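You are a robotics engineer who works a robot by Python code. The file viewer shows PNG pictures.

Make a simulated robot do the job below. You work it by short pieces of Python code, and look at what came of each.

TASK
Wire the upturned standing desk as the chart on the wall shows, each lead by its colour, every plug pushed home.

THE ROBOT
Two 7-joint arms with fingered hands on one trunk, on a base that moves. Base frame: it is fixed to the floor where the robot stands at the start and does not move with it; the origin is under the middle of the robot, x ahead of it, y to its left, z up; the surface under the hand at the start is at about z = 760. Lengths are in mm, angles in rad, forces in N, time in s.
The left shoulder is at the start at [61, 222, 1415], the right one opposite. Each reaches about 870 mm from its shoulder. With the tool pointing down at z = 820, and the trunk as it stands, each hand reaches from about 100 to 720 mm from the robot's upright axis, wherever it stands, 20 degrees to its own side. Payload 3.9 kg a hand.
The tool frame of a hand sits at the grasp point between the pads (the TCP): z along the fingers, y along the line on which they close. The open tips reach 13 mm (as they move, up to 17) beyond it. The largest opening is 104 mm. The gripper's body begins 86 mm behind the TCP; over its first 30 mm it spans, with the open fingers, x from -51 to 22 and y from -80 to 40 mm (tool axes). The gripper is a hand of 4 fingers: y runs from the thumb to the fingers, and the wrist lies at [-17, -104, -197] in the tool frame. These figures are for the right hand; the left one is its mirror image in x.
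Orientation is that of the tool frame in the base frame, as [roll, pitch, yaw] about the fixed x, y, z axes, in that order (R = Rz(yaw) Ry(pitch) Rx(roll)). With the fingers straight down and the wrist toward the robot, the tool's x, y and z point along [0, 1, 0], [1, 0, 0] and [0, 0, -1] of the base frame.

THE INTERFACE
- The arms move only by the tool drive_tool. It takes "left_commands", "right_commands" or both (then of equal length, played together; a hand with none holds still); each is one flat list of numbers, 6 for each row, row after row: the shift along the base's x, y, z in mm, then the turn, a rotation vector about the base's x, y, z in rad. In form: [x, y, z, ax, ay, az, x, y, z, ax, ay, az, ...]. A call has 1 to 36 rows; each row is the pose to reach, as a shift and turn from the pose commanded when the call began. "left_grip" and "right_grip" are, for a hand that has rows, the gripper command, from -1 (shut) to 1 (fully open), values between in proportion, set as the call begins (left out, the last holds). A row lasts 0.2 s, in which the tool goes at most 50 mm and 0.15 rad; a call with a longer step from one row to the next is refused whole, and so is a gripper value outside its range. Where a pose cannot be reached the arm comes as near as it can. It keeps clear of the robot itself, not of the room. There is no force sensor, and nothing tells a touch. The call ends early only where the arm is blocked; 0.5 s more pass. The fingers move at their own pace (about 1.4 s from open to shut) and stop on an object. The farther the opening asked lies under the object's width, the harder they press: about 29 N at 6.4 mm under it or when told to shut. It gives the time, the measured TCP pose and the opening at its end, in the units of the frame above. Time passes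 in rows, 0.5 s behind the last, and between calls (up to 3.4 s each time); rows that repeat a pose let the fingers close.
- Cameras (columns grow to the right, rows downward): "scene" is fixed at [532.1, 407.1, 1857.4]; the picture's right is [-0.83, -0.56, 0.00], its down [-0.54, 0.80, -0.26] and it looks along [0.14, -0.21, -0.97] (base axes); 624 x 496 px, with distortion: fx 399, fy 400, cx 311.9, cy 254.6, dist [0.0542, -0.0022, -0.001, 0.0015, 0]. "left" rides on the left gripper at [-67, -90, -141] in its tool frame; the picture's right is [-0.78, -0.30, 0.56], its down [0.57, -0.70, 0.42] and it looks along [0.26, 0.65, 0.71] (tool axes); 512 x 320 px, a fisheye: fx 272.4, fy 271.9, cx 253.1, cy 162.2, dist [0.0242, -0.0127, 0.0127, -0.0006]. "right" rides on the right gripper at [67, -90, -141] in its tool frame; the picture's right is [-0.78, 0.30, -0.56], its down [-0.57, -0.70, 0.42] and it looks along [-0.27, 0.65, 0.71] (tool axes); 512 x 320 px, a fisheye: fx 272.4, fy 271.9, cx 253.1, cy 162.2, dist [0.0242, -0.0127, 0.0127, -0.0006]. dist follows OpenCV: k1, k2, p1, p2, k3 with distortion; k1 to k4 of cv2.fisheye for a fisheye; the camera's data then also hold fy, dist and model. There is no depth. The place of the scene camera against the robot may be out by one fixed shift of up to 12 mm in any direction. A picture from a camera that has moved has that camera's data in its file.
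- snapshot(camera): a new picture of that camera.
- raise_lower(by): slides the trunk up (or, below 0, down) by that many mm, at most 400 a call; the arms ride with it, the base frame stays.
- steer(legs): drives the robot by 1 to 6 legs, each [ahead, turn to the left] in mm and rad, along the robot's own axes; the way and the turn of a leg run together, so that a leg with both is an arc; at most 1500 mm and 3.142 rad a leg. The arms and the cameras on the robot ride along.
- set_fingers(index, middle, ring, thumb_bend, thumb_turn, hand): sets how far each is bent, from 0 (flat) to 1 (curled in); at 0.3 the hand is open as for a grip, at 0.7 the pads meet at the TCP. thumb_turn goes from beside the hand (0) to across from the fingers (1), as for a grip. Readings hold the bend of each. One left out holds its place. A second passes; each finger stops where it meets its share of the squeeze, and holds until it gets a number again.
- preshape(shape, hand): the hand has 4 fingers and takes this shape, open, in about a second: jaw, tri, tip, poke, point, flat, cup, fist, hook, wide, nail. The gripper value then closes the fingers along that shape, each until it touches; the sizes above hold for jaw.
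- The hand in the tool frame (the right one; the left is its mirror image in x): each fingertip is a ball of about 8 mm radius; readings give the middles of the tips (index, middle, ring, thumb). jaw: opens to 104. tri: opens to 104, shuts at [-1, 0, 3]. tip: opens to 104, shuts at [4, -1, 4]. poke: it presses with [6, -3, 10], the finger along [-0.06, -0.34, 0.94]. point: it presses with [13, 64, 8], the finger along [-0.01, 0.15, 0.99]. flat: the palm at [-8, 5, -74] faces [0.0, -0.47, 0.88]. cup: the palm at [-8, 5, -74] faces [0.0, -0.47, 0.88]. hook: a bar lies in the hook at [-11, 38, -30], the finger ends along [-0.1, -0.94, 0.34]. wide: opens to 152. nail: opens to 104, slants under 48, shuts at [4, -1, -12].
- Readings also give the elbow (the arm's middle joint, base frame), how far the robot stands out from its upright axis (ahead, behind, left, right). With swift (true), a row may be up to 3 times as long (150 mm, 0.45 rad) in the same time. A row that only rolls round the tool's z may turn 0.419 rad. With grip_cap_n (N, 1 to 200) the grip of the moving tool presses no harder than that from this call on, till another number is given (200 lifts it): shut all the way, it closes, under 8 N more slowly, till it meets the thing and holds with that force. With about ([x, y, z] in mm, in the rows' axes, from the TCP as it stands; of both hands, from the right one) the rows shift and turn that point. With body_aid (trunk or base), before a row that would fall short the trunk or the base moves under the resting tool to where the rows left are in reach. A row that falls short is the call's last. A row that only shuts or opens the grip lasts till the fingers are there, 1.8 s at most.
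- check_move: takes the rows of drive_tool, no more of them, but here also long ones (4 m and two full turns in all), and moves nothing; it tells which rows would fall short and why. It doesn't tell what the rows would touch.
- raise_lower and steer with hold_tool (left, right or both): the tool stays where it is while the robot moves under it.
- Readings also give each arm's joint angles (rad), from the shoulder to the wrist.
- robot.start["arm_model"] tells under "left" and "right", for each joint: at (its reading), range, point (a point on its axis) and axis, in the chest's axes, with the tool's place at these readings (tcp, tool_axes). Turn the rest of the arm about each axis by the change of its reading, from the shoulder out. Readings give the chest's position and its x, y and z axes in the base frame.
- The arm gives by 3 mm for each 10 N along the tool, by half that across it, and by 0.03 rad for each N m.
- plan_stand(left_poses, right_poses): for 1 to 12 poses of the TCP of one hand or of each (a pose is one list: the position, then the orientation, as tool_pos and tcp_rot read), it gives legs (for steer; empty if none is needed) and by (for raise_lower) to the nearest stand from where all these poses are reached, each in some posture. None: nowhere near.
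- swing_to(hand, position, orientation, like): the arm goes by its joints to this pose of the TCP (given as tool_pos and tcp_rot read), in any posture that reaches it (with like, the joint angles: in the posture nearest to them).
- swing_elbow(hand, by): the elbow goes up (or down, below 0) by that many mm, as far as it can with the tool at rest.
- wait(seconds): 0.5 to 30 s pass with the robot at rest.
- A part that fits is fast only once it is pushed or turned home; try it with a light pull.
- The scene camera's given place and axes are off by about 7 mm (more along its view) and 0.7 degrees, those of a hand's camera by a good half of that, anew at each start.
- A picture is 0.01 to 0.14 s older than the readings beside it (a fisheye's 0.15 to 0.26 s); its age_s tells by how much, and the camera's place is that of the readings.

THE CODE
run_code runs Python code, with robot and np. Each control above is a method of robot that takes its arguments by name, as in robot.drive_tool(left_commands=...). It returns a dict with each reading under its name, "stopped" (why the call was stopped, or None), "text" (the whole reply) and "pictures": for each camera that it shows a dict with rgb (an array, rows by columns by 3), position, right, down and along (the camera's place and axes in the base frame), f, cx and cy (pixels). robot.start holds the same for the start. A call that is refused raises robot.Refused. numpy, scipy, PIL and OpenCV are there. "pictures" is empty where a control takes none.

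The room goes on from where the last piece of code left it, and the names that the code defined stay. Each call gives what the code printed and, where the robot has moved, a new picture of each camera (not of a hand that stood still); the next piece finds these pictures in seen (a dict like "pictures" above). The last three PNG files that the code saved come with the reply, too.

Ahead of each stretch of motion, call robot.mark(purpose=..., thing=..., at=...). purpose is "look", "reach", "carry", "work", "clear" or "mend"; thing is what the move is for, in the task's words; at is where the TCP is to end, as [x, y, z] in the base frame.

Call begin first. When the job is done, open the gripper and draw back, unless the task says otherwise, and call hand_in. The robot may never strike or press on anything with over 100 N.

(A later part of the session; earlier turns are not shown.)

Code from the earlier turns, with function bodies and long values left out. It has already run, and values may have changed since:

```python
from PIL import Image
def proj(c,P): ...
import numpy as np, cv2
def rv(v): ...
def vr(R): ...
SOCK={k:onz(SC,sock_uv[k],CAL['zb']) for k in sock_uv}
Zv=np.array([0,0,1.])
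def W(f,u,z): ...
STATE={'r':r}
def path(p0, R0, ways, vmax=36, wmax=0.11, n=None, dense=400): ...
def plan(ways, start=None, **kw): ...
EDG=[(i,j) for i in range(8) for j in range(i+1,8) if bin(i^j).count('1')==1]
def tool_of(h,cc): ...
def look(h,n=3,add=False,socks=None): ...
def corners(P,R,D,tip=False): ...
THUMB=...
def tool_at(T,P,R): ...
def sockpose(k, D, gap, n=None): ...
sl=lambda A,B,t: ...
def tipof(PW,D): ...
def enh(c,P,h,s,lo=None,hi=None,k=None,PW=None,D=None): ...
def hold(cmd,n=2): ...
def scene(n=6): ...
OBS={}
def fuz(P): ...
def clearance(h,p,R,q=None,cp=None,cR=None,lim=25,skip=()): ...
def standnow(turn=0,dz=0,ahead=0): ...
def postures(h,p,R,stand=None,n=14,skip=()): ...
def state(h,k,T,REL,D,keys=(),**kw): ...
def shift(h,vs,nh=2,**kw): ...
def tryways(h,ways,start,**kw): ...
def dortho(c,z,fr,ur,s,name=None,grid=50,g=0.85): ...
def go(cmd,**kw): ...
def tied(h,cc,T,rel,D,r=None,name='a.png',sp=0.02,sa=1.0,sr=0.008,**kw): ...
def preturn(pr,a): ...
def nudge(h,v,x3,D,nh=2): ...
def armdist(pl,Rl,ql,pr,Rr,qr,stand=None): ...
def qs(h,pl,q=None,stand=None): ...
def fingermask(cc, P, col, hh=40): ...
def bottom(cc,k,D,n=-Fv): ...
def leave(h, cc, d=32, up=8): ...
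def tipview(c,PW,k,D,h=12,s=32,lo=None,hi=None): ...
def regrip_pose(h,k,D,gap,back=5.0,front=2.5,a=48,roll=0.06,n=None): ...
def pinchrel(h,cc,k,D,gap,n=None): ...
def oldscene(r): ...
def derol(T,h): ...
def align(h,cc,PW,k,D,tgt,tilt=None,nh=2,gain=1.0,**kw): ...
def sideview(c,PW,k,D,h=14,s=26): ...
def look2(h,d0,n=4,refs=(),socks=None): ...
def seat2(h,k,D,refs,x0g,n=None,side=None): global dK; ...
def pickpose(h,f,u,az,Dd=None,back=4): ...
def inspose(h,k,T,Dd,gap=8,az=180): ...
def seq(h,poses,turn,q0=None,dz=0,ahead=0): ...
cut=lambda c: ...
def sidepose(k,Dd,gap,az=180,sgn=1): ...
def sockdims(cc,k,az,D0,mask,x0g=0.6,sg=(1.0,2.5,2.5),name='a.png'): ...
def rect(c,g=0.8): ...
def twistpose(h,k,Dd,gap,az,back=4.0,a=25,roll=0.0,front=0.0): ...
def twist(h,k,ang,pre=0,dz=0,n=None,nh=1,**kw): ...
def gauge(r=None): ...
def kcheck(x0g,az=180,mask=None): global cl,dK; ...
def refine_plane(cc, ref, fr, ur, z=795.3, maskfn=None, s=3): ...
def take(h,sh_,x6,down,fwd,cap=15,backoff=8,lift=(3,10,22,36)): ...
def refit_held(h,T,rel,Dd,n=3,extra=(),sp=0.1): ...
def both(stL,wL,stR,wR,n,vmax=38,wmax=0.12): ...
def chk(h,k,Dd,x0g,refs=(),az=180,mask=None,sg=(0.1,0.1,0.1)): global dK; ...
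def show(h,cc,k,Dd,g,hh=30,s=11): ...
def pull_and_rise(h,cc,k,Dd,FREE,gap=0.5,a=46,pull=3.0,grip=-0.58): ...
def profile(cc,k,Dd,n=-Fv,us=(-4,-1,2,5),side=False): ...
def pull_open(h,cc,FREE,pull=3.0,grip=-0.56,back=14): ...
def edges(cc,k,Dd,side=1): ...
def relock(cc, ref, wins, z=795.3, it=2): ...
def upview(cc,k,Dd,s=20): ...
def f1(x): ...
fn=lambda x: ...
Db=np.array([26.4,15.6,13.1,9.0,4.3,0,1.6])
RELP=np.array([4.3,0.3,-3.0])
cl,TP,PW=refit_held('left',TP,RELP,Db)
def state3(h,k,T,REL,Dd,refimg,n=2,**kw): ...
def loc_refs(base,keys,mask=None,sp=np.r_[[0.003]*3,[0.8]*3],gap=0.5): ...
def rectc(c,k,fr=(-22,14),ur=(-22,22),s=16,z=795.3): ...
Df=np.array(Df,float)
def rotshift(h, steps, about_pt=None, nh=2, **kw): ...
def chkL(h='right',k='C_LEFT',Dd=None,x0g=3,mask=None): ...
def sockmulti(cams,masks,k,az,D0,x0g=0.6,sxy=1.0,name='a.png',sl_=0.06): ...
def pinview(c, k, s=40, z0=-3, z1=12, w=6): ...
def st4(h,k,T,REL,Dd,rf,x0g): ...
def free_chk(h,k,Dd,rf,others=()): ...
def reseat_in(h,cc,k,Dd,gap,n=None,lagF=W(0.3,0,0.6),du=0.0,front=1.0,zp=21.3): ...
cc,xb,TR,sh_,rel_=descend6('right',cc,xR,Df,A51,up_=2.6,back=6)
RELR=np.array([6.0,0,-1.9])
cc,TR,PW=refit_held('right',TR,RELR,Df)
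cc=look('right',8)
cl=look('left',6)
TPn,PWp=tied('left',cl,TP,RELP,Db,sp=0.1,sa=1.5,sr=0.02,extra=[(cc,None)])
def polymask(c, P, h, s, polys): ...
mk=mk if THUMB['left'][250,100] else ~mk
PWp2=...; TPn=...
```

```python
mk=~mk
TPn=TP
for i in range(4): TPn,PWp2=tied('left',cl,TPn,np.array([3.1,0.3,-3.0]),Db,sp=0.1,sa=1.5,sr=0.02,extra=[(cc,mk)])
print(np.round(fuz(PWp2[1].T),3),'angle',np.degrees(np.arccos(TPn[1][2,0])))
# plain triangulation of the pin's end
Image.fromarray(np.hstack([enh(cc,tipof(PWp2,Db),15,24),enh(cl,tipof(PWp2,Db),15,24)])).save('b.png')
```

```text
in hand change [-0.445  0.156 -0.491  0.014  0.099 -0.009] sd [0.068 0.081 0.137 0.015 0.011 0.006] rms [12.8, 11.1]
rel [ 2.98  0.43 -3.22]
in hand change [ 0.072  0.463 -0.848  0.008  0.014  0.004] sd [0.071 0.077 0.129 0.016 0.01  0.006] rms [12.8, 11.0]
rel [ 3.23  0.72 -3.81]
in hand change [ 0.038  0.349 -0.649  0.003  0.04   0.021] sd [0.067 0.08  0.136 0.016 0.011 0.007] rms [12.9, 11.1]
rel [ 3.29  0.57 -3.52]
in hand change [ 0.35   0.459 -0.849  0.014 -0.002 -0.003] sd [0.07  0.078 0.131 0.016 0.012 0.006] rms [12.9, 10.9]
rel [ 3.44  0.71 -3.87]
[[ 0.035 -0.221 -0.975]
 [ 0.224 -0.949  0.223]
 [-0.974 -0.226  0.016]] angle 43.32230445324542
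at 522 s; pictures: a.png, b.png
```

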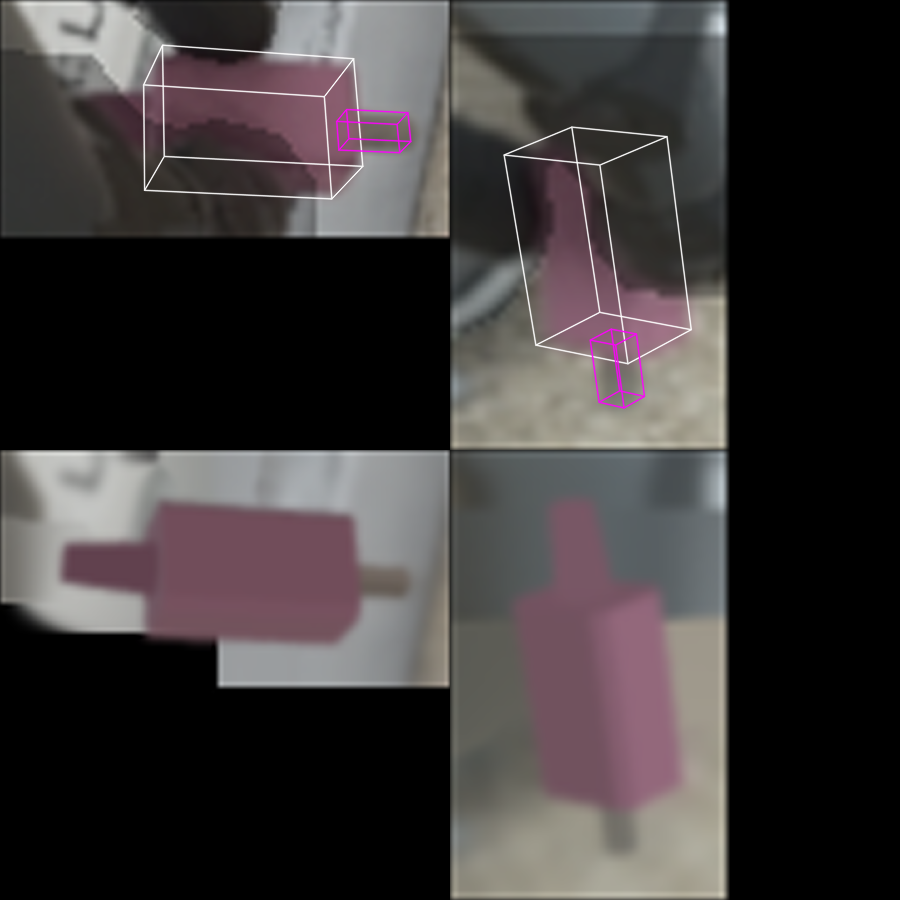

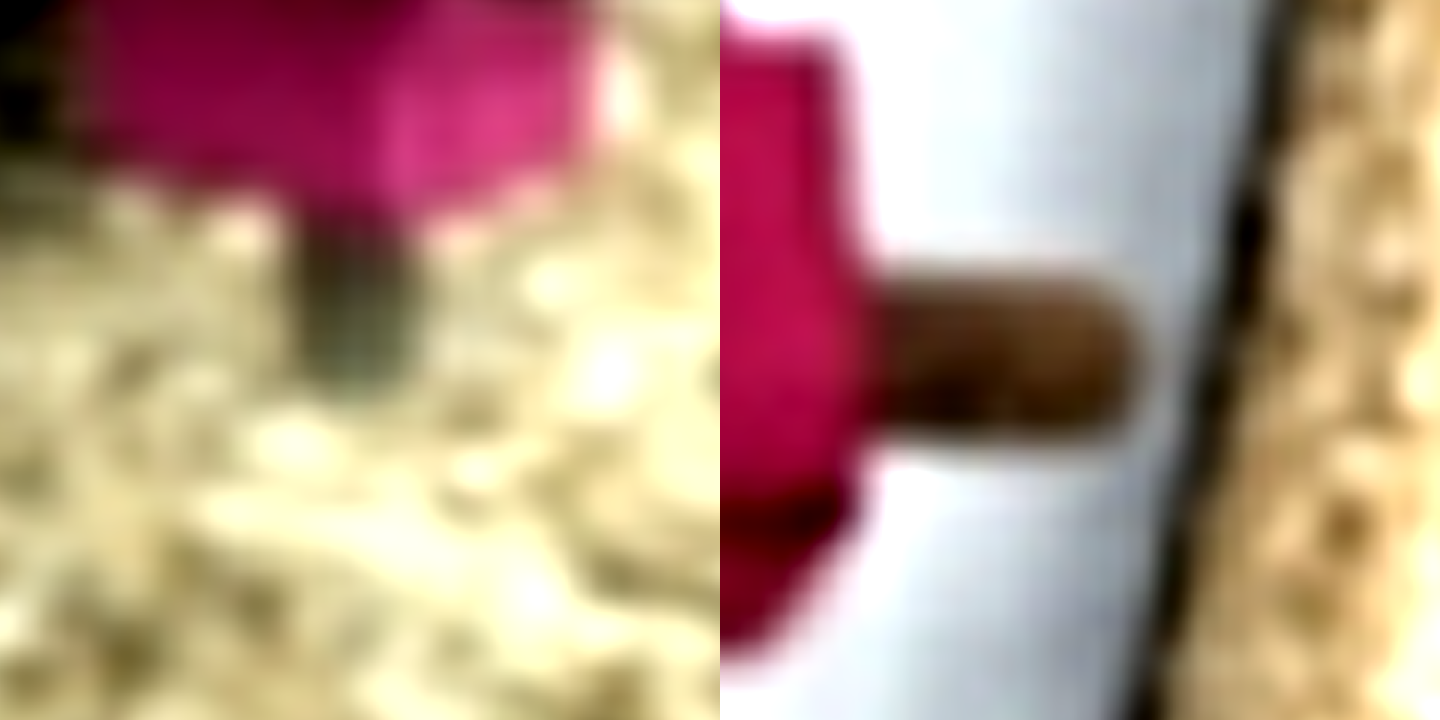

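```python
pT,RT=tool_of('left',cl);tp=STATE['r']['left_fingertips']
P=PWp[0];h_,s_=30,14
im=enh(cc,P,h_,s_,lo=0,hi=170);u0,v0=proj(cc,P);f=lambda Q:tuple((((proj(cc,Q)-[u0-h_,v0-h_])*s_)).astype(int))
for j in (0,3):
    Q=pT+RT@np.array(tp[j]);rr=8*272/np.linalg.norm(Q-np.array(cc['position']))*s_
    cv2.circle(im,f(Q),int(rr),(0,255,255),1,cv2.LINE_AA);cv2.circle(im,f(Q),3,(0,255,255),-1)
P0=pT+RT@TP[0];R0=RT@TP[1]
Tq,PWq=tied('left',cl,TP,np.array([3.1,0.3,-3.0]),Db,sp=0.02,sa=1.5,sr=0.02,name=None)
Q=corners(*PWq,Db,False)
for i,j in EDG: cv2.line(im,f(Q[i]),f(Q[j]),(255,255,255),1,cv2.LINE_AA)
cv2.line(im,f(tipof(PWq,Db)),f(PWq[0]),(255,255,0),1,cv2.LINE_AA)
Image.fromarray(im).save('a.png');print(np.degrees(np.arccos(Tq[1][2,0])),np.round(fuz(np.array(cc['position'])-P)))
```

```text
in hand change [-0.387 -0.075 -0.096  0.006  0.033 -0.036] sd [0.073 0.092 0.172 0.017 0.012 0.007] rms [12.9]
rel [ 2.8   0.31 -3.01]
50.206830757418494 [-137. -175.  113.]
at 522 s; pictures: a.png
```

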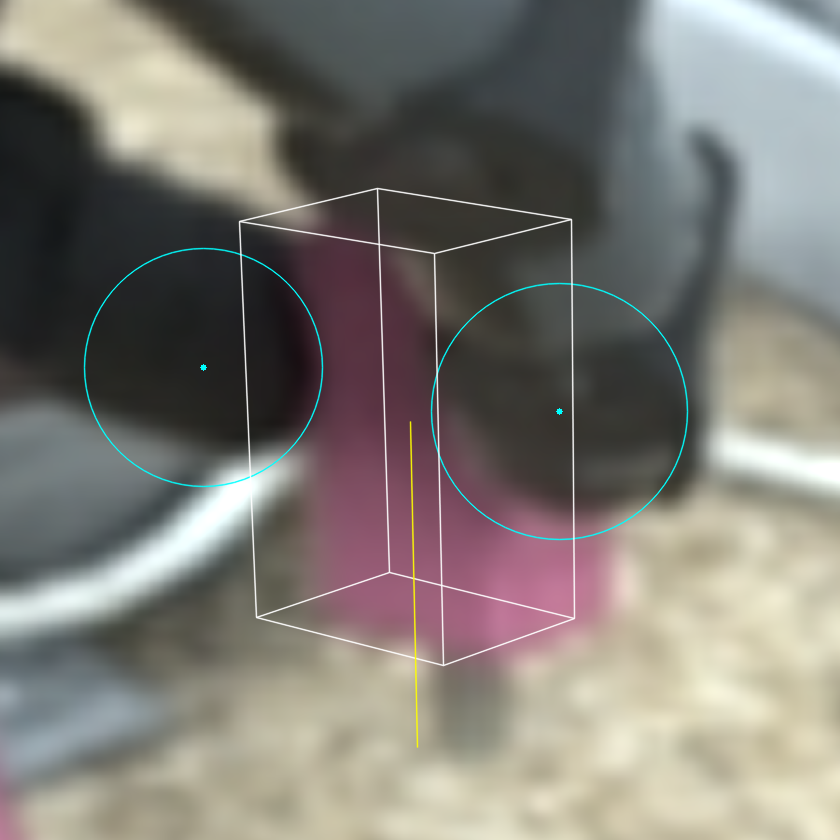

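```python
TP=Tq;RELP=np.array([3.0,0.3,-3.0])
RELR=np.array([4.5,-0.5,-2.0])
pgR,RgR=tool_at(TR,*sockpose('LMOTOR',Df,9));pgL,RgL=tool_at(TP,*sockpose('D_LAMP',Db,9))
print(np.round(fuz(pgR)),np.round(fuz(pgL)))
for turn in (0.15,0.25,0.35):
    st=standnow(turn);print('turn',turn)
    postures('right',pgR,RgR,stand=st,n=4,skip=('DESK',))
    postures('left',pgL,RgL,stand=st,n=4,skip=('DESK',))
```

```text
[826. 426. 838.] [644. 473. 834.]
turn 0.15
[0.93, -0.28, -0.31, 0.42, -1.01, -0.37, 0.46] [494.0, 29.0, 1022.0] {'LMOTORBOX': ('th1', 27), 'LPLATE': ('th1', 34)}
[0.98, -0.13, -0.84, 0.48, -0.6, -0.46, 0.61] [518.0, 13.0, 1023.0] {'LMOTORBOX': ('th1', 27), 'LPLATE': ('th1', 34)}
[1.07, -0.02, -1.24, 0.55, -0.32, -0.51, 0.79] [542.0, 4.0, 1037.0] {'LMOTORBOX': ('th1', 27), 'LPLATE': ('th1', 34)}
[1.22, 0.05, -1.67, 0.62, -0.06, -0.54, 1.05] [565.0, 3.0, 1067.0] {'LMOTORBOX': ('th1', 27), 'LPLATE': ('th1', 34)}
[0.38, 0.81, -0.28, 1.41, 2.02, -1.06, -2.16] [171.0, 440.0, 999.0] {'DIMMER': ('th1', 23)}
[0.4, 0.83, -0.31, 1.4, 2.05, -1.04, -2.17] [170.0, 444.0, 1005.0] {'DIMMER': ('th1', 23)}
[0.51, 0.95, -0.8, 1.12, -0.52, 0.96, 0.45] [178.0, 461.0, 1031.0] {'DIMMER': ('th1', 23)}
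turn 0.25
[1.1, 0.25, -1.47, 0.84, -0.16, -0.66, 0.93] [596.0, -10.0, 1053.0] {'LMOTORBOX': ('th1', 27), 'LPLATE': ('th1', 34)}
[1.11, 0.25, -1.49, 0.85, -0.15, -0.66, 0.95] [597.0, -10.0, 1055.0] {'LMOTORBOX': ('th1', 27), 'LPLATE': ('th1', 34)}
[0.52, 0.22, 0.32, 0.91, -1.84, 1.5, 0.63] [242.0, 348.0, 948.0] {'DIMMER': ('th1', 23)}
[0.52, 0.57, -0.34, 0.92, -1.14, 1.21, 0.61] [196.0, 408.0, 978.0] {'DIMMER': ('th1', 23)}
[0.83, 0.96, -1.33, 1.1, -0.11, 0.9, 0.26] [186.0, 474.0, 1074.0] {'DIMMER': ('th1', 23)}
[1.17, 1.01, -1.91, 1.23, 0.47, 0.88, -0.05] [216.0, 486.0, 1139.0] {'DIMMER': ('th1', 23)}
turn 0.35
[0.66, -0.04, -0.4, 0.91, -0.68, -0.56, 0.19] [509.0, 11.0, 961.0] {'LMOTORBOX': ('th1', 27), 'LPLATE': ('th1', 34)}
[0.97, 0.39, -1.28, 1.01, -0.23, -0.73, 0.83] [612.0, -19.0, 1032.0] {'LMOTORBOX': ('th1', 27), 'LPLATE': ('th1', 34)}
[1.01, 0.42, -1.36, 1.02, -0.2, -0.73, 0.89] [619.0, -17.0, 1043.0] {'LMOTORBOX': ('th1', 27), 'LPLATE': ('th1', 34)}
[0.59, 0.39, -0.17, 1.2, 1.64, -1.29, -2.15] [199.0, 385.0, 971.0] {'DIMMER': ('th1', 23)}
[0.64, 0.55, -0.39, 1.19, 1.88, -1.16, -2.18] [183.0, 414.0, 995.0] {'DIMMER': ('th1', 23)}
[0.78, 0.73, -0.74, 1.16, 2.27, -1.0, -2.3] [179.0, 449.0, 1043.0] {'DIMMER': ('th1', 23)}
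[0.89, 0.77, -1.29, 0.94, -0.24, 0.96, 0.33] [188.0, 455.0, 1057.0] {'DIMMER': ('th1', 23)}
at 522 s; pictures: none, as the robot has not moved
```

```python
TURN=0.26
p2,R2=tool_of('right',cc);pL,RL=tool_of('left',cl);qL=np.array(STATE['r']['left_joint angles'])
Rpre=rv(-Zv*TURN)@RgR
pm_=W(735,135,885)
ways=[(W(535,135,850),sl(R2,Rpre,0.15)),(W(630,105,880),sl(R2,Rpre,0.55)),(pm_,Rpre)]
print(np.round(fuz(vr(Rpre@R2.T)),2),tryways('right',ways,(p2,R2),vmax=36,wmax=0.12))
pl=path(p2,R2,ways,vmax=36,wmax=0.12);Q=qs('right',pl)
for i in list(range(0,len(pl),2))+[len(pl)-1]: print(i,np.round(fuz(pl[i][0])),np.round(Q[i],2),armdist(pL,RL,qL,*pl[i],Q[i]),'cam',np.round(fuz(pl[i][0]+pl[i][1]@[67,-90,-141])),clearance('right',*pl[i],Q[i],*standnow(),skip=('DESK',)))
sR=preturn((pm_,Rpre),-TURN);sL=preturn((pL,RL),-TURN);print(np.round(fuz(sR[0])),np.round(fuz(sL[0])))
st=standnow(TURN)
print(clearance('left',*sL,qL,*st,skip=('DESK',)))
wR=[(W(745,340,885),RgR),(pgR+W(-20,-20,35),RgR),(pgR+Zv*8,RgR),(pgR,RgR)]
wL=[(W(570,430,880),sl(sL[1],RgL,0.6)),(pgL+W(-15,-8,30),RgL),(pgL+Zv*8,RgL),(pgL,RgL)]
a=path(*sL,wL,n=12);b=path(*sR,wR,n=12);qa=qs('left',a,q=qL,stand=st);qb=qs('right',b,q=Q[-1],stand=st)
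_sn=standnow
for i in range(0,12): print(i,np.round(fuz(a[i][0])),np.round(qa[i],2),np.round(fuz(b[i][0])),np.round(qb[i],2),clearance('left',*a[i],qa[i],*st,skip=('DESK',)),clearance('right',*b[i],qb[i],*st,skip=('DESK',)))
```

```text
[-0.61 -1.39  0.2 ] (16, 'every row is in reach')
0 [492. 171. 813.] [-0.03  0.37 -0.86  2.22  0.39 -1.13  0.77] (60, 'idx3', 'idx3') cam [461. 100. 975.] {}
2 [534. 135. 849.] [ 0.04  0.47 -0.79  2.34  0.38 -1.25  0.74] (67, 'idx3', 'idx3') cam [ 477.   75. 1010.] {}
4 [573. 121. 866.] [ 0.14  0.52 -0.81  2.35  0.28 -1.31  0.69] (78, 'idx3', 'idx3') cam [ 485.   73. 1016.] {}
6 [608. 111. 877.] [ 0.22  0.57 -0.85  2.34  0.15 -1.33  0.63] (93, 'idx3', 'idx3') cam [ 491.   73. 1008.] {}
8 [643. 103. 881.] [ 0.27  0.61 -0.9   2.29  0.   -1.31  0.56] (108, 'idx3', 'idx3') cam [501.  72. 988.] {}
10 [678. 108. 883.] [ 0.35  0.61 -0.97  2.19 -0.17 -1.26  0.51] (114, 'idx3', 'idx3') cam [518.  81. 961.] {}
12 [714. 123. 885.] [ 0.43  0.59 -1.04  2.04 -0.34 -1.21  0.48] (106, 'idx3', 'palmI') cam [542.  97. 930.] {}
14 [735. 135. 885.] [ 0.47  0.56 -1.08  1.94 -0.45 -1.16  0.47] (101, 'mid1', 'palmI') cam [559. 108. 910.] {}
14 [735. 135. 885.] [ 0.47  0.56 -1.08  1.94 -0.45 -1.16  0.47] (101, 'mid1', 'palmI') cam [559. 108. 910.] {}
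[677. 270. 885.] [504. 375. 859.]
{}
0 [509. 380. 863.] [-0.13  1.04 -0.44  1.94 -0.91  0.38  1.01] [684. 277. 885.] [ 0.49  0.55 -1.06  1.9  -0.43 -1.15  0.47] {} {}
1 [519. 390. 869.] [-0.06  1.04 -0.44  1.89 -0.89  0.45  0.99] [699. 292. 885.] [ 0.52  0.52 -1.05  1.84 -0.41 -1.12  0.46] {} {}
2 [532. 401. 875.] [ 0.01  1.03 -0.45  1.82 -0.88  0.53  0.97] [714. 308. 885.] [ 0.57  0.49 -1.04  1.76 -0.38 -1.08  0.46] {} {}
3 [545. 412. 878.] [ 0.09  1.01 -0.47  1.74 -0.87  0.61  0.93] [730. 324. 885.] [ 0.61  0.46 -1.03  1.68 -0.35 -1.05  0.46] {} {}
4 [559. 422. 880.] [ 0.17  0.99 -0.49  1.66 -0.86  0.69  0.89] [746. 341. 885.] [ 0.66  0.43 -1.02  1.59 -0.33 -1.01  0.46] {} {}
5 [574. 433. 880.] [ 0.25  0.96 -0.52  1.56 -0.85  0.77  0.84] [761. 357. 884.] [ 0.71  0.39 -1.02  1.49 -0.31 -0.96  0.46] {} {}
6 [591. 443. 878.] [ 0.34  0.91 -0.55  1.44 -0.84  0.86  0.79] [776. 374. 882.] [ 0.75  0.35 -1.02  1.38 -0.3  -0.91  0.47] {} {}
7 [608. 453. 873.] [ 0.42  0.87 -0.58  1.31 -0.84  0.93  0.73] [791. 390. 878.] [ 0.8   0.31 -1.02  1.26 -0.29 -0.86  0.49] {} {}
8 [624. 462. 867.] [ 0.51  0.81 -0.62  1.17 -0.83  1.02  0.66] [806. 406. 872.] [ 0.86  0.26 -1.02  1.13 -0.29 -0.79  0.52] {} {}
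9 [638. 470. 856.] [ 0.57  0.76 -0.65  1.05 -0.82  1.06  0.6 ] [820. 420. 861.] [ 0.9   0.21 -1.04  0.97 -0.3  -0.71  0.56] {} {}
10 [644. 473. 842.] [ 0.59  0.72 -0.66  0.97 -0.82  1.08  0.56] [826. 426. 846.] [ 0.92  0.16 -1.05  0.85 -0.34 -0.65  0.62] {} {}
11 [644. 473. 834.] [ 0.59  0.71 -0.67  0.95 -0.81  1.08  0.54] [826. 426. 838.] [ 0.92  0.15 -1.06  0.81 -0.37 -0.63  0.66] {'DIMMER': ('th1', 23)} {}
at 522 s; pictures: scene
```

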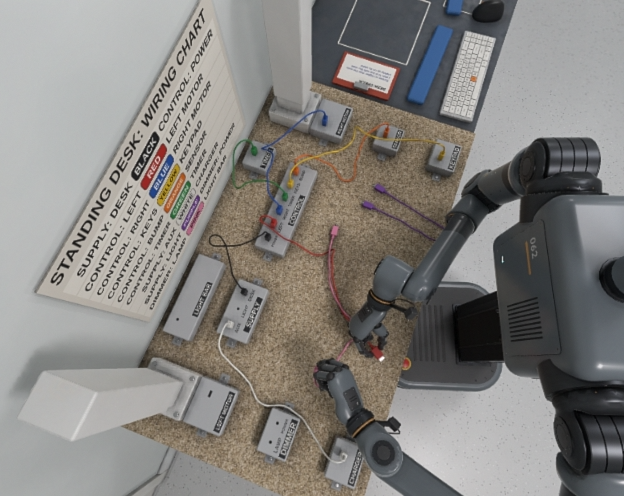

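```python
pm_=W(738,150,880)
ways=[(W(535,138,846),sl(R2,Rpre,0.15)),(W(632,122,866),sl(R2,Rpre,0.55)),(pm_,Rpre)]
pl=path(p2,R2,ways,vmax=36,wmax=0.12);Q=qs('right',pl)
print(min(armdist(pL,RL,qL,*pl[i],Q[i])[0] for i in range(len(pl))))
r=go(hold(plan({'right':ways},start={'right':(p2,R2)},vmax=36,wmax=0.12),1))
cs=scene();cl=look('left',3)
dortho(cs,762,(370,1040),(-330,560),1.6,'b.png')
Image.fromarray(cl['rgb']).resize((1024,640),Image.BICUBIC).save('c.png')
```

```text
60
t 525.2 stopped None chest [189.9, 21.5, 1176.6] base [189.1, 24.2, 0.569]
right [680.7, 316.1, 879.3] [735.1 151.5] [2.783, 0.779, 2.681] open 12.0 q [0.499, 0.52, -1.096, 1.885, -0.454, -1.168, 0.489] elbow [559.3, -132.6, 951.9] tips [8.2, 11.7, 4.5] [0.9, -18.0, 3.0]
left matches 166 med 0.12 d [-0.0015  0.002  -0.002   0.8439  1.6121 -0.6525]
at 526 s; pictures: scene, right, b.png, c.png
```

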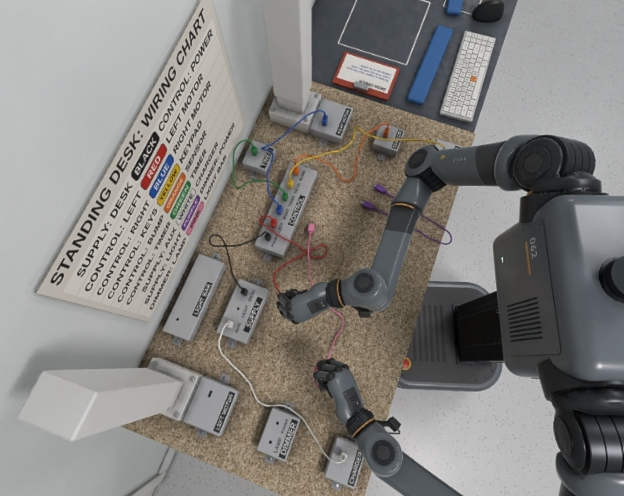

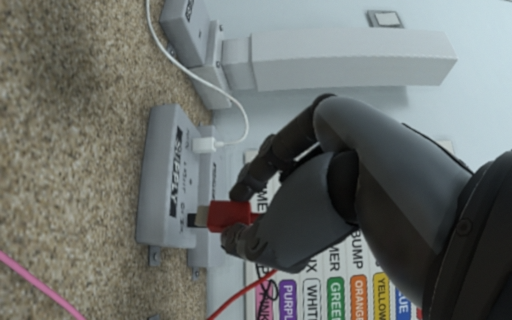

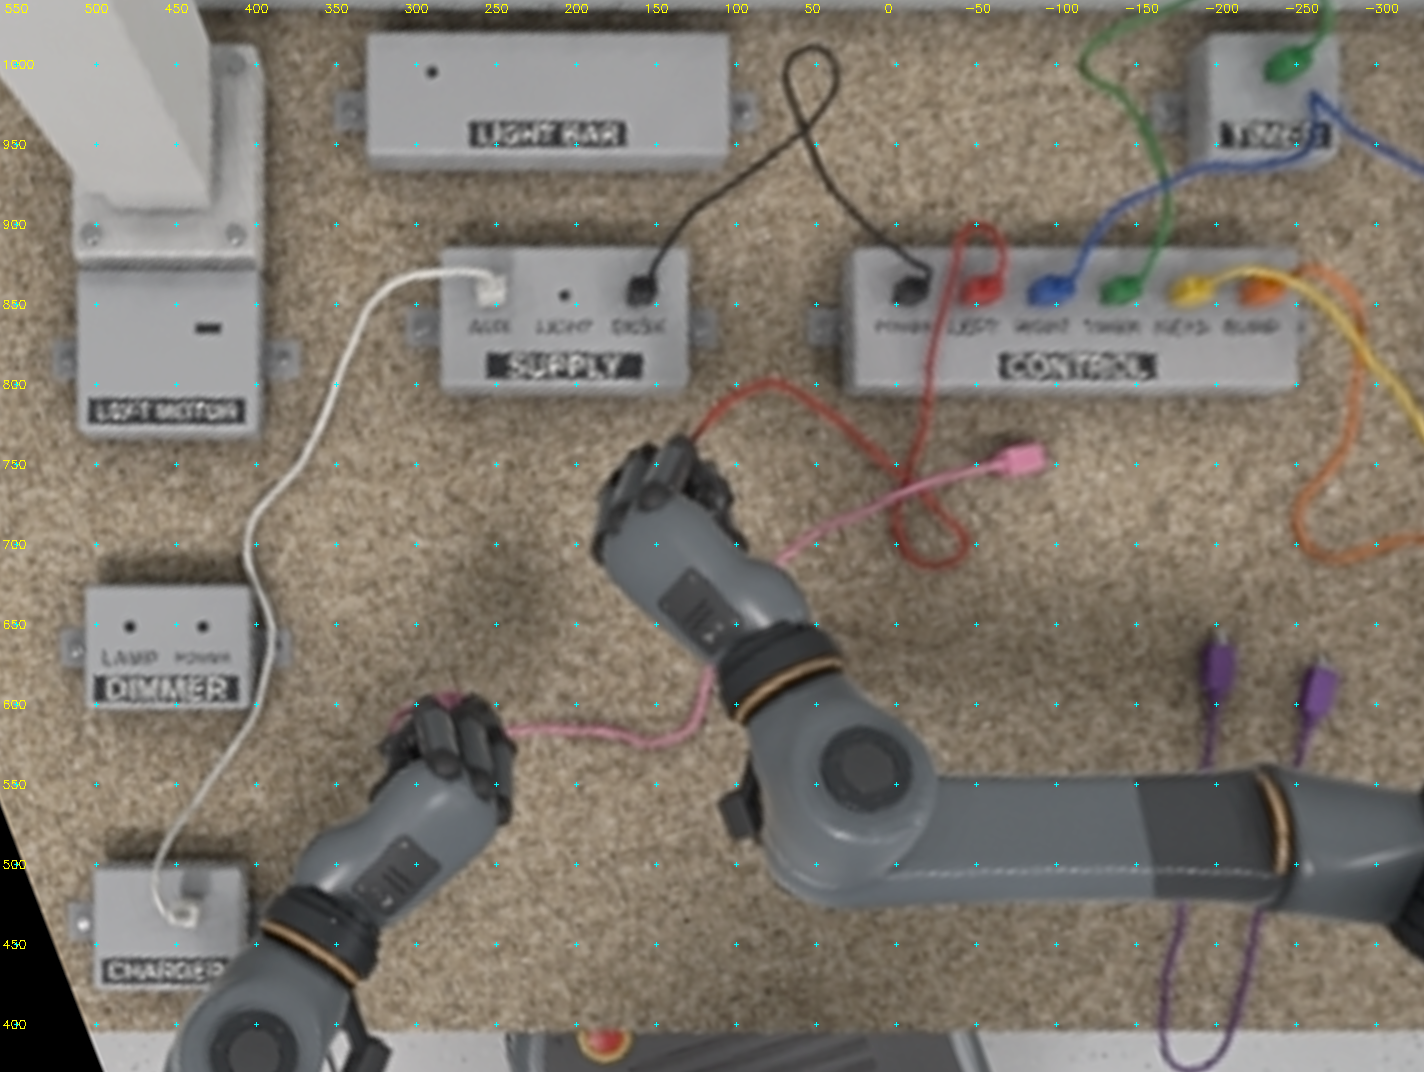

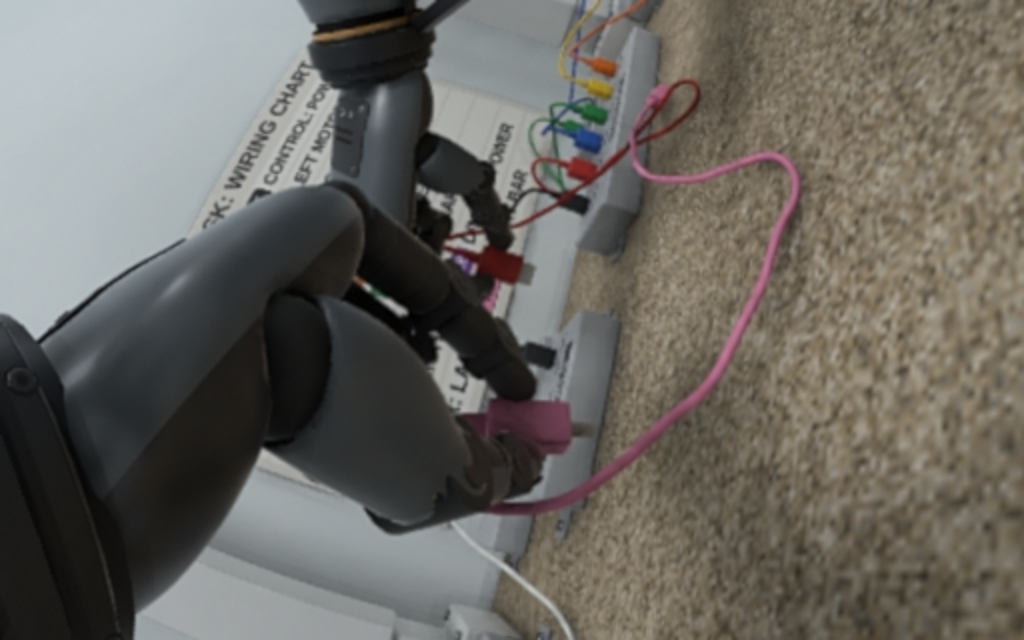

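```python
cs=scene(16);cl=look('left',10)
a=dortho(cs,772,(670,800),(-100,50),6,None,grid=0,g=0.8)
b=enh(cl,W(725,-20,775),45,9,lo=0,hi=200)
Image.fromarray(np.hstack([cv2.resize(a,(935,810)),b])).save('a.png')
```

```text
left matches 164 med 0.12 d [-0.0015  0.002  -0.002   0.8686  1.618  -0.6448]
at 526 s; pictures: a.png
```

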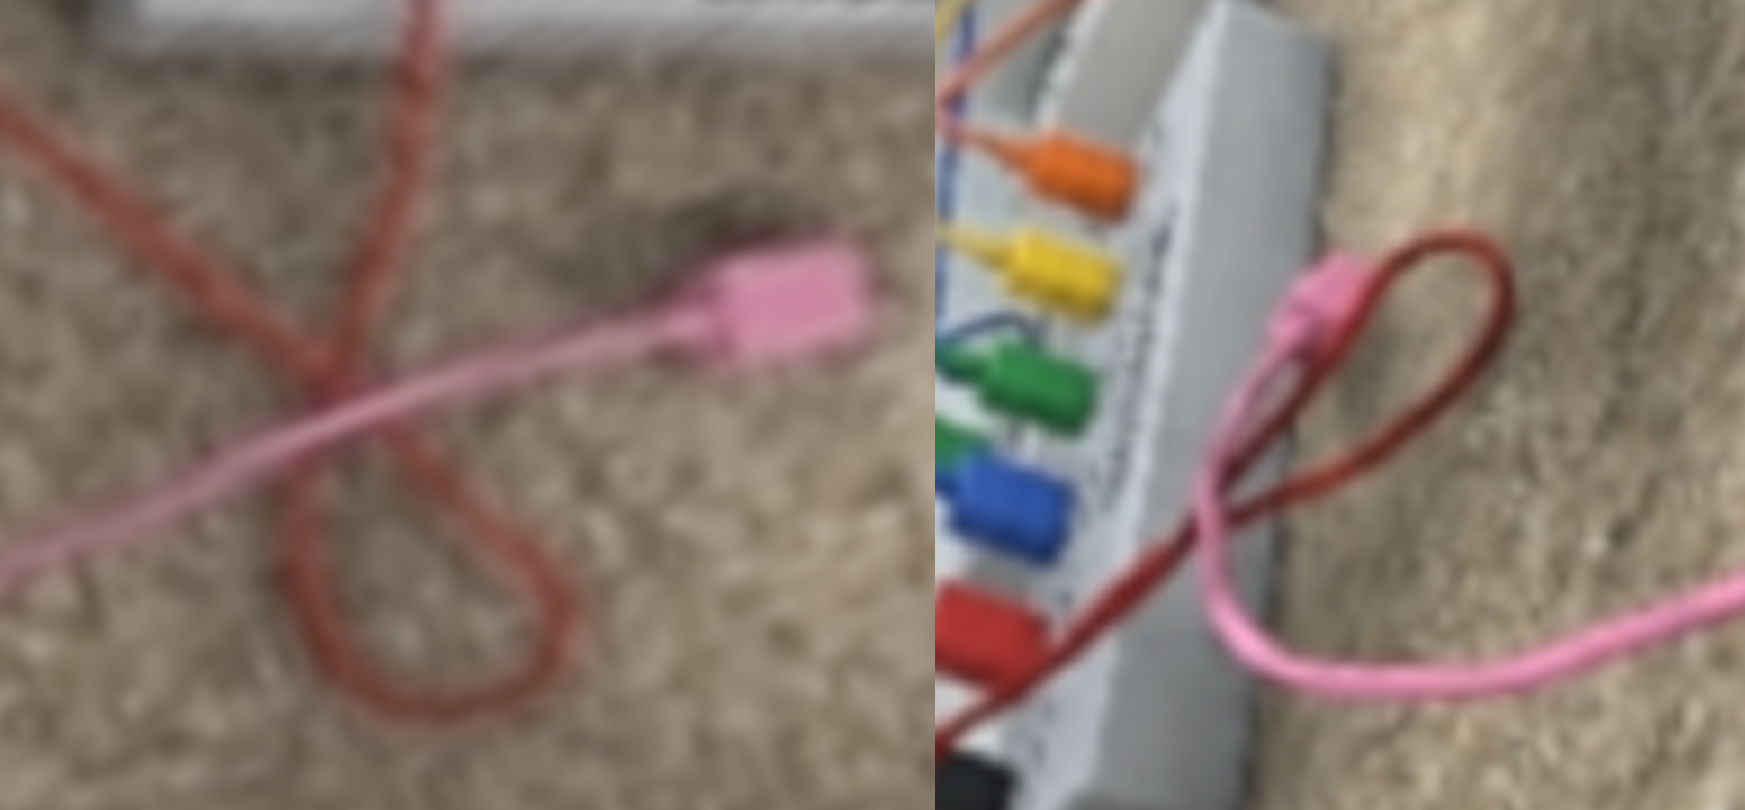

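```python
cl=look('left',4);TP,PWp=tied('left',cl,TP,RELP,Db,sp=0.02,sa=1.5,sr=0.02,name=None)
pL,RL=tool_of('left',cl);pgL,RgL=tool_at(TP,*sockpose('D_LAMP',Db,9))
print(np.round(fuz(vr(RgL@RL.T)),2))
wL=[(W(612,375,905),sl(RL,RgL,0.5)),(W(660,460,888),RgL),(pgL+W(5,0,18),RgL),(pgL,RgL)]
print(tryways('left',wL,(pL,RL),vmax=30))
pl=path(pL,RL,wL,vmax=30);Q=qs('left',pl)
for i in range(len(pl)): print(i,np.round(fuz(pl[i][0])),np.round(Q[i],2),'cam',np.round(fuz(pl[i][0]+pl[i][1]@[-67,-90,-141])),clearance('left',*pl[i],Q[i],*standnow(),skip=('DESK',)))
print(OBS['Q_CHARGER'])
```

```text
left matches 166 med 0.12 d [-0.0015  0.002  -0.002   0.8707  1.6124 -0.644 ]
in hand change [-0.164  0.022 -0.089  0.012  0.02   0.006] sd [0.078 0.1   0.173 0.016 0.011 0.007] rms [13.3]
rel [ 2.9   0.27 -3.04]
[ 0.19 -0.09 -0.22]
(12, 'every row is in reach')
0 [596. 291. 867.] [-0.16  1.06 -0.41  1.96 -0.9   0.38  1.01] cam [421. 329. 892.] {}
1 [599. 311. 882.] [-0.16  1.09 -0.36  1.94 -0.87  0.44  1.  ] cam [425. 353. 906.] {}
2 [603. 336. 896.] [-0.14  1.11 -0.31  1.9  -0.83  0.52  0.98] cam [430. 381. 918.] {}
3 [609. 362. 904.] [-0.11  1.12 -0.27  1.83 -0.8   0.61  0.94] cam [437. 412. 926.] {}
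4 [617. 389. 905.] [-0.06  1.12 -0.27  1.73 -0.78  0.7   0.88] cam [446. 443. 926.] {}
5 [630. 413. 902.] [ 0.03  1.1  -0.29  1.62 -0.76  0.79  0.83] cam [461. 472. 923.] {}
6 [646. 436. 898.] [ 0.12  1.08 -0.33  1.49 -0.76  0.87  0.78] cam [478. 499. 918.] {}
7 [660. 459. 889.] [ 0.22  1.04 -0.37  1.34 -0.75  0.95  0.7 ] cam [494. 527. 909.] {}
8 [653. 471. 865.] [ 0.21  1.01 -0.38  1.27 -0.74  0.99  0.63] cam [488. 539. 885.] {}
9 [647. 473. 845.] [ 0.2   0.99 -0.39  1.23 -0.74  1.    0.58] cam [481. 542. 865.] {}
10 [644. 473. 835.] [ 0.19  0.97 -0.39  1.21 -0.73  1.01  0.55] cam [479. 542. 854.] {'DIMMER': ('th1', 24)}
(array([472.50051612, 431.36466645, 795.30745815]), array([480.50051612, 439.36466645, 845.30745815]))
at 526 s; pictures: scene
```

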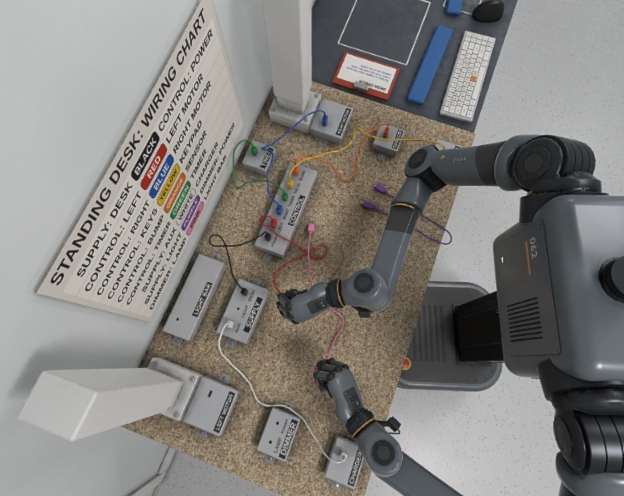

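```python
pgL,RgL=tool_at(TP,*sockpose('D_LAMP',Db,12))
wL=[(W(612,375,905),sl(RL,RgL,0.5)),(W(660,460,888),RgL),(pgL+W(5,0,16),RgL),(pgL,RgL)]
robot.mark(purpose='carry',thing='pink lead: first plug to DIMMER LAMP',at=[float(v) for v in pgL])
r=go(hold(plan({'left':wL},start={'left':(pL,RL)},vmax=30),2));STATE['cmd']=(pgL,RgL)
cs=scene();dortho(cs,762,(370,1040),(-330,560),1.6,'c.png')
cl,TP2,PW=state('left','D_LAMP',TP,RELP,Db,keys=['D_LAMP','D_POWER'],sp=0.03,sr=0.02)
Image.fromarray(tipview(cl,PW,'D_LAMP',Db,h=26,s=13)).save('b.png');pinchrel('left',cl,'D_LAMP',Db,0)
```

```text
t 529.0 stopped None chest [189.7, 21.2, 1176.2] base [189.2, 24.2, 0.569]
left [519.2, 608.4, 839.2] [644.9 473.1] [2.728, -0.776, 0.724] open 11.5 q [0.188, 0.972, -0.375, 1.227, -0.752, 1.009, 0.571] elbow [68.0, 481.6, 1009.7] tips [-8.2, 11.8, 3.3] [0.7, -14.9, 3.2]
{'D_LAMP': ([-0.07, -1.0], [-0.73, -0.05], 3.8), 'D_POWER': ([0.12, -0.88], [-0.49, -0.49], 6.3)}
left matches 79 med 0.13 d [-0.0011  0.0024 -0.0013  0.7003  2.1319 -2.0139]
lag (tool - command) [0.28 2.99 0.01] [ 0.004  0.001 -0.001]
in hand change [-0.112 -0.015 -0.182  0.006  0.014 -0.003] sd [0.076 0.098 0.171 0.016 0.016 0.008] rms [8.7]
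rel [ 2.93  0.27 -3.14]
TIP [ 0.27  3.47 12.01] [0.014 0.006 0.025]
index [ -3.5 -10.4  37.8] thumb [-2.9 17.7 36.4]
at 529 s; pictures: scene, left, c.png, b.png
```

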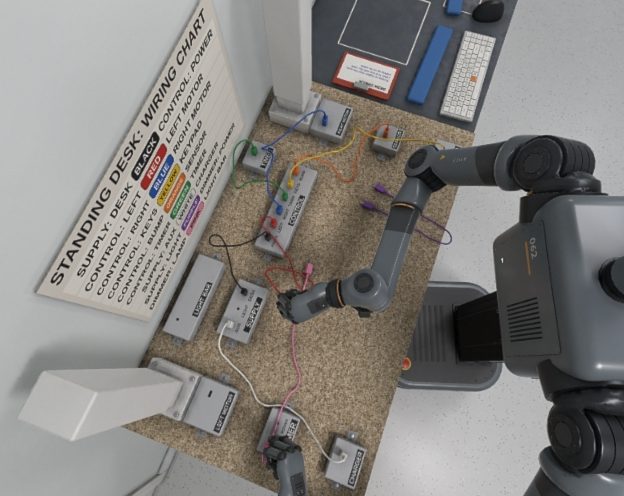

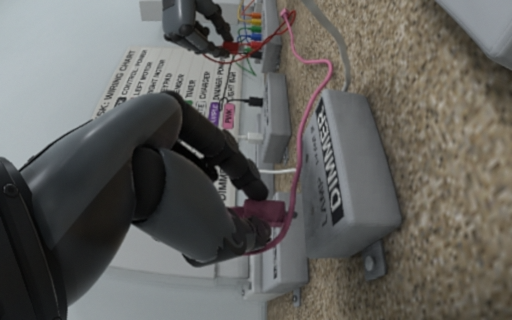

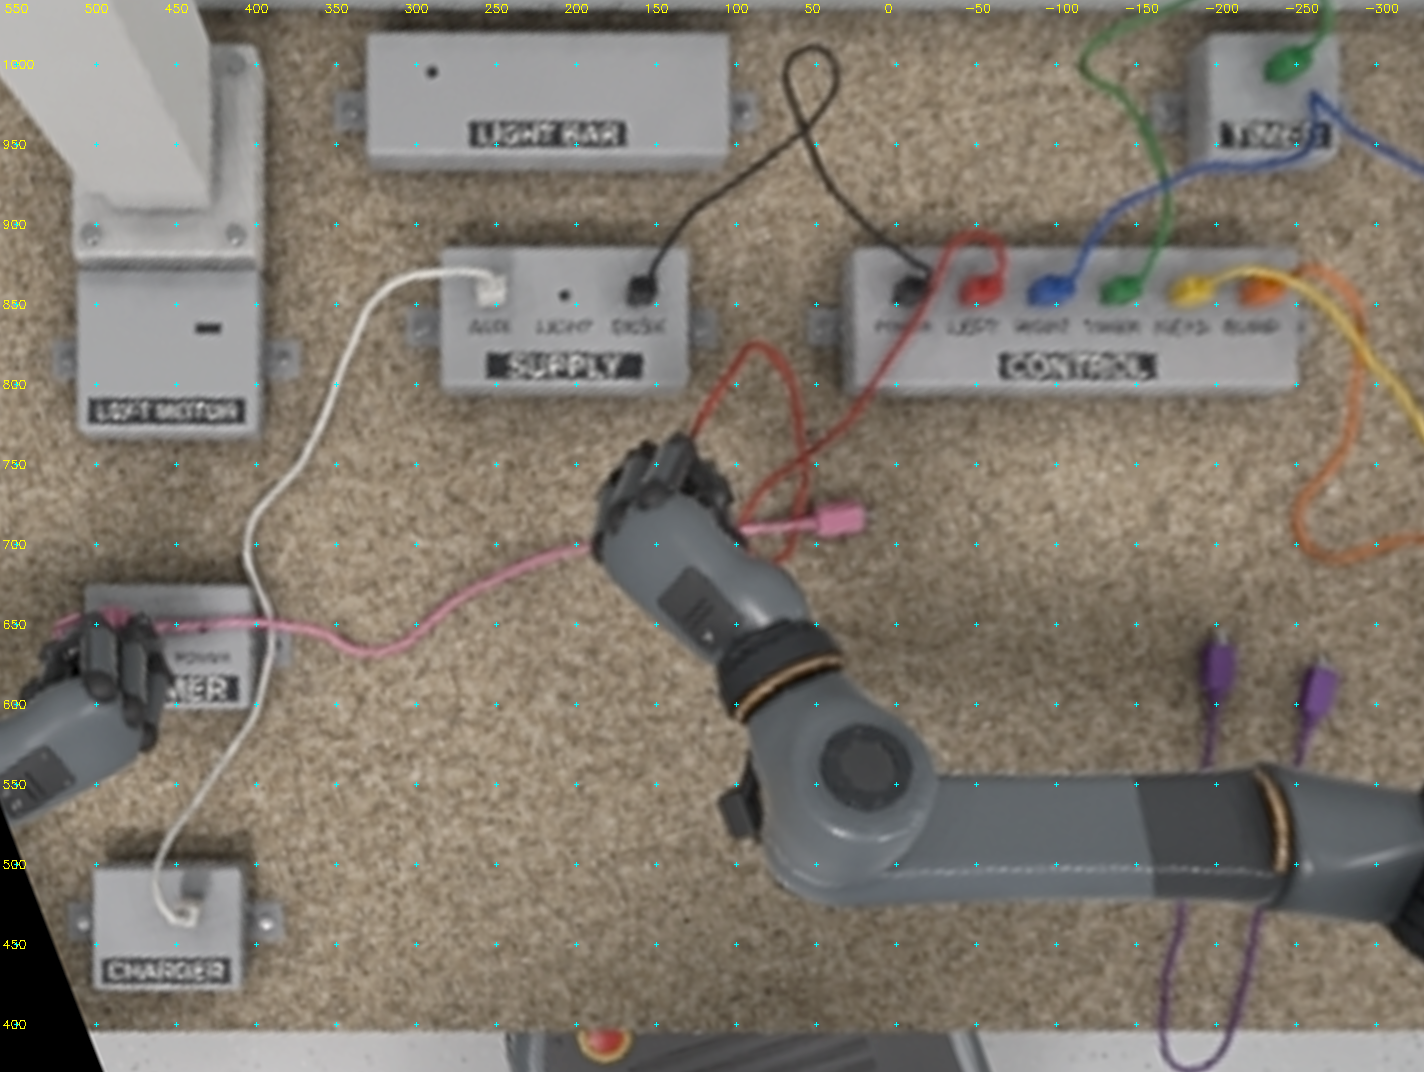

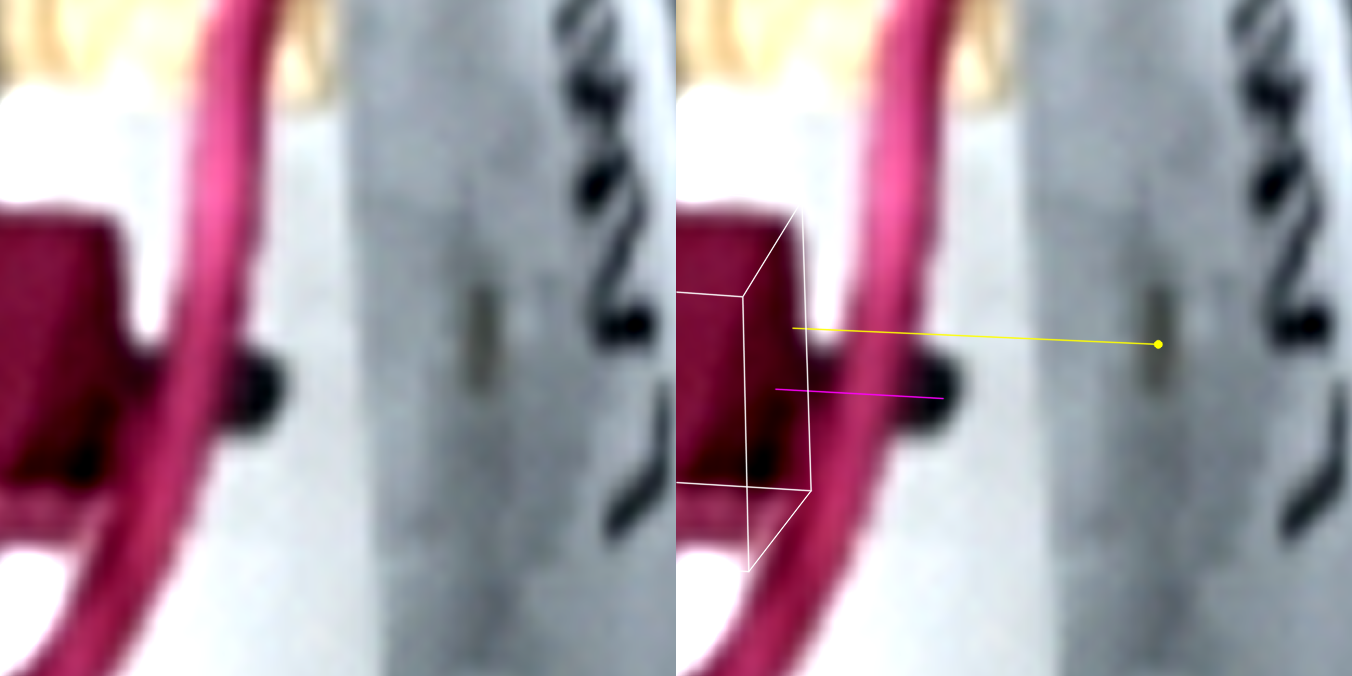

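```python
refD=cl
robot.mark(purpose='mend',thing='pink lead: free it from its own plug',at=[float(v) for v in pgL+W(-38,0,52)])
r=shift('left',[W(0,-2,10),W(0,-4,28),W(-6,-4,46),W(-22,-2,53),W(-36,0,53)],nh=2)
cl=look('left',3);Image.fromarray(cl['rgb']).resize((1024,640),Image.BICUBIC).save('c.png')
cs=scene();dortho(cs,800,(560,760),(330,560),4,'b.png')
```

```text
t 530.8 stopped None chest [189.9, 21.2, 1176.2] base [189.2, 24.2, 0.569]
left [484.9, 598.7, 894.1] [609.3 471.5] [2.728, -0.776, 0.726] open 11.5 q [0.031, 1.115, -0.246, 1.45, -0.71, 0.984, 0.665] elbow [19.9, 481.6, 1039.7] tips [-8.2, 11.8, 3.3] [0.7, -14.9, 3.2]
left matches 115 med 0.09 d [-0.001   0.004  -0.0001  0.4267  1.7218 -2.1494]
at 531 s; pictures: scene, left, c.png, b.png
```

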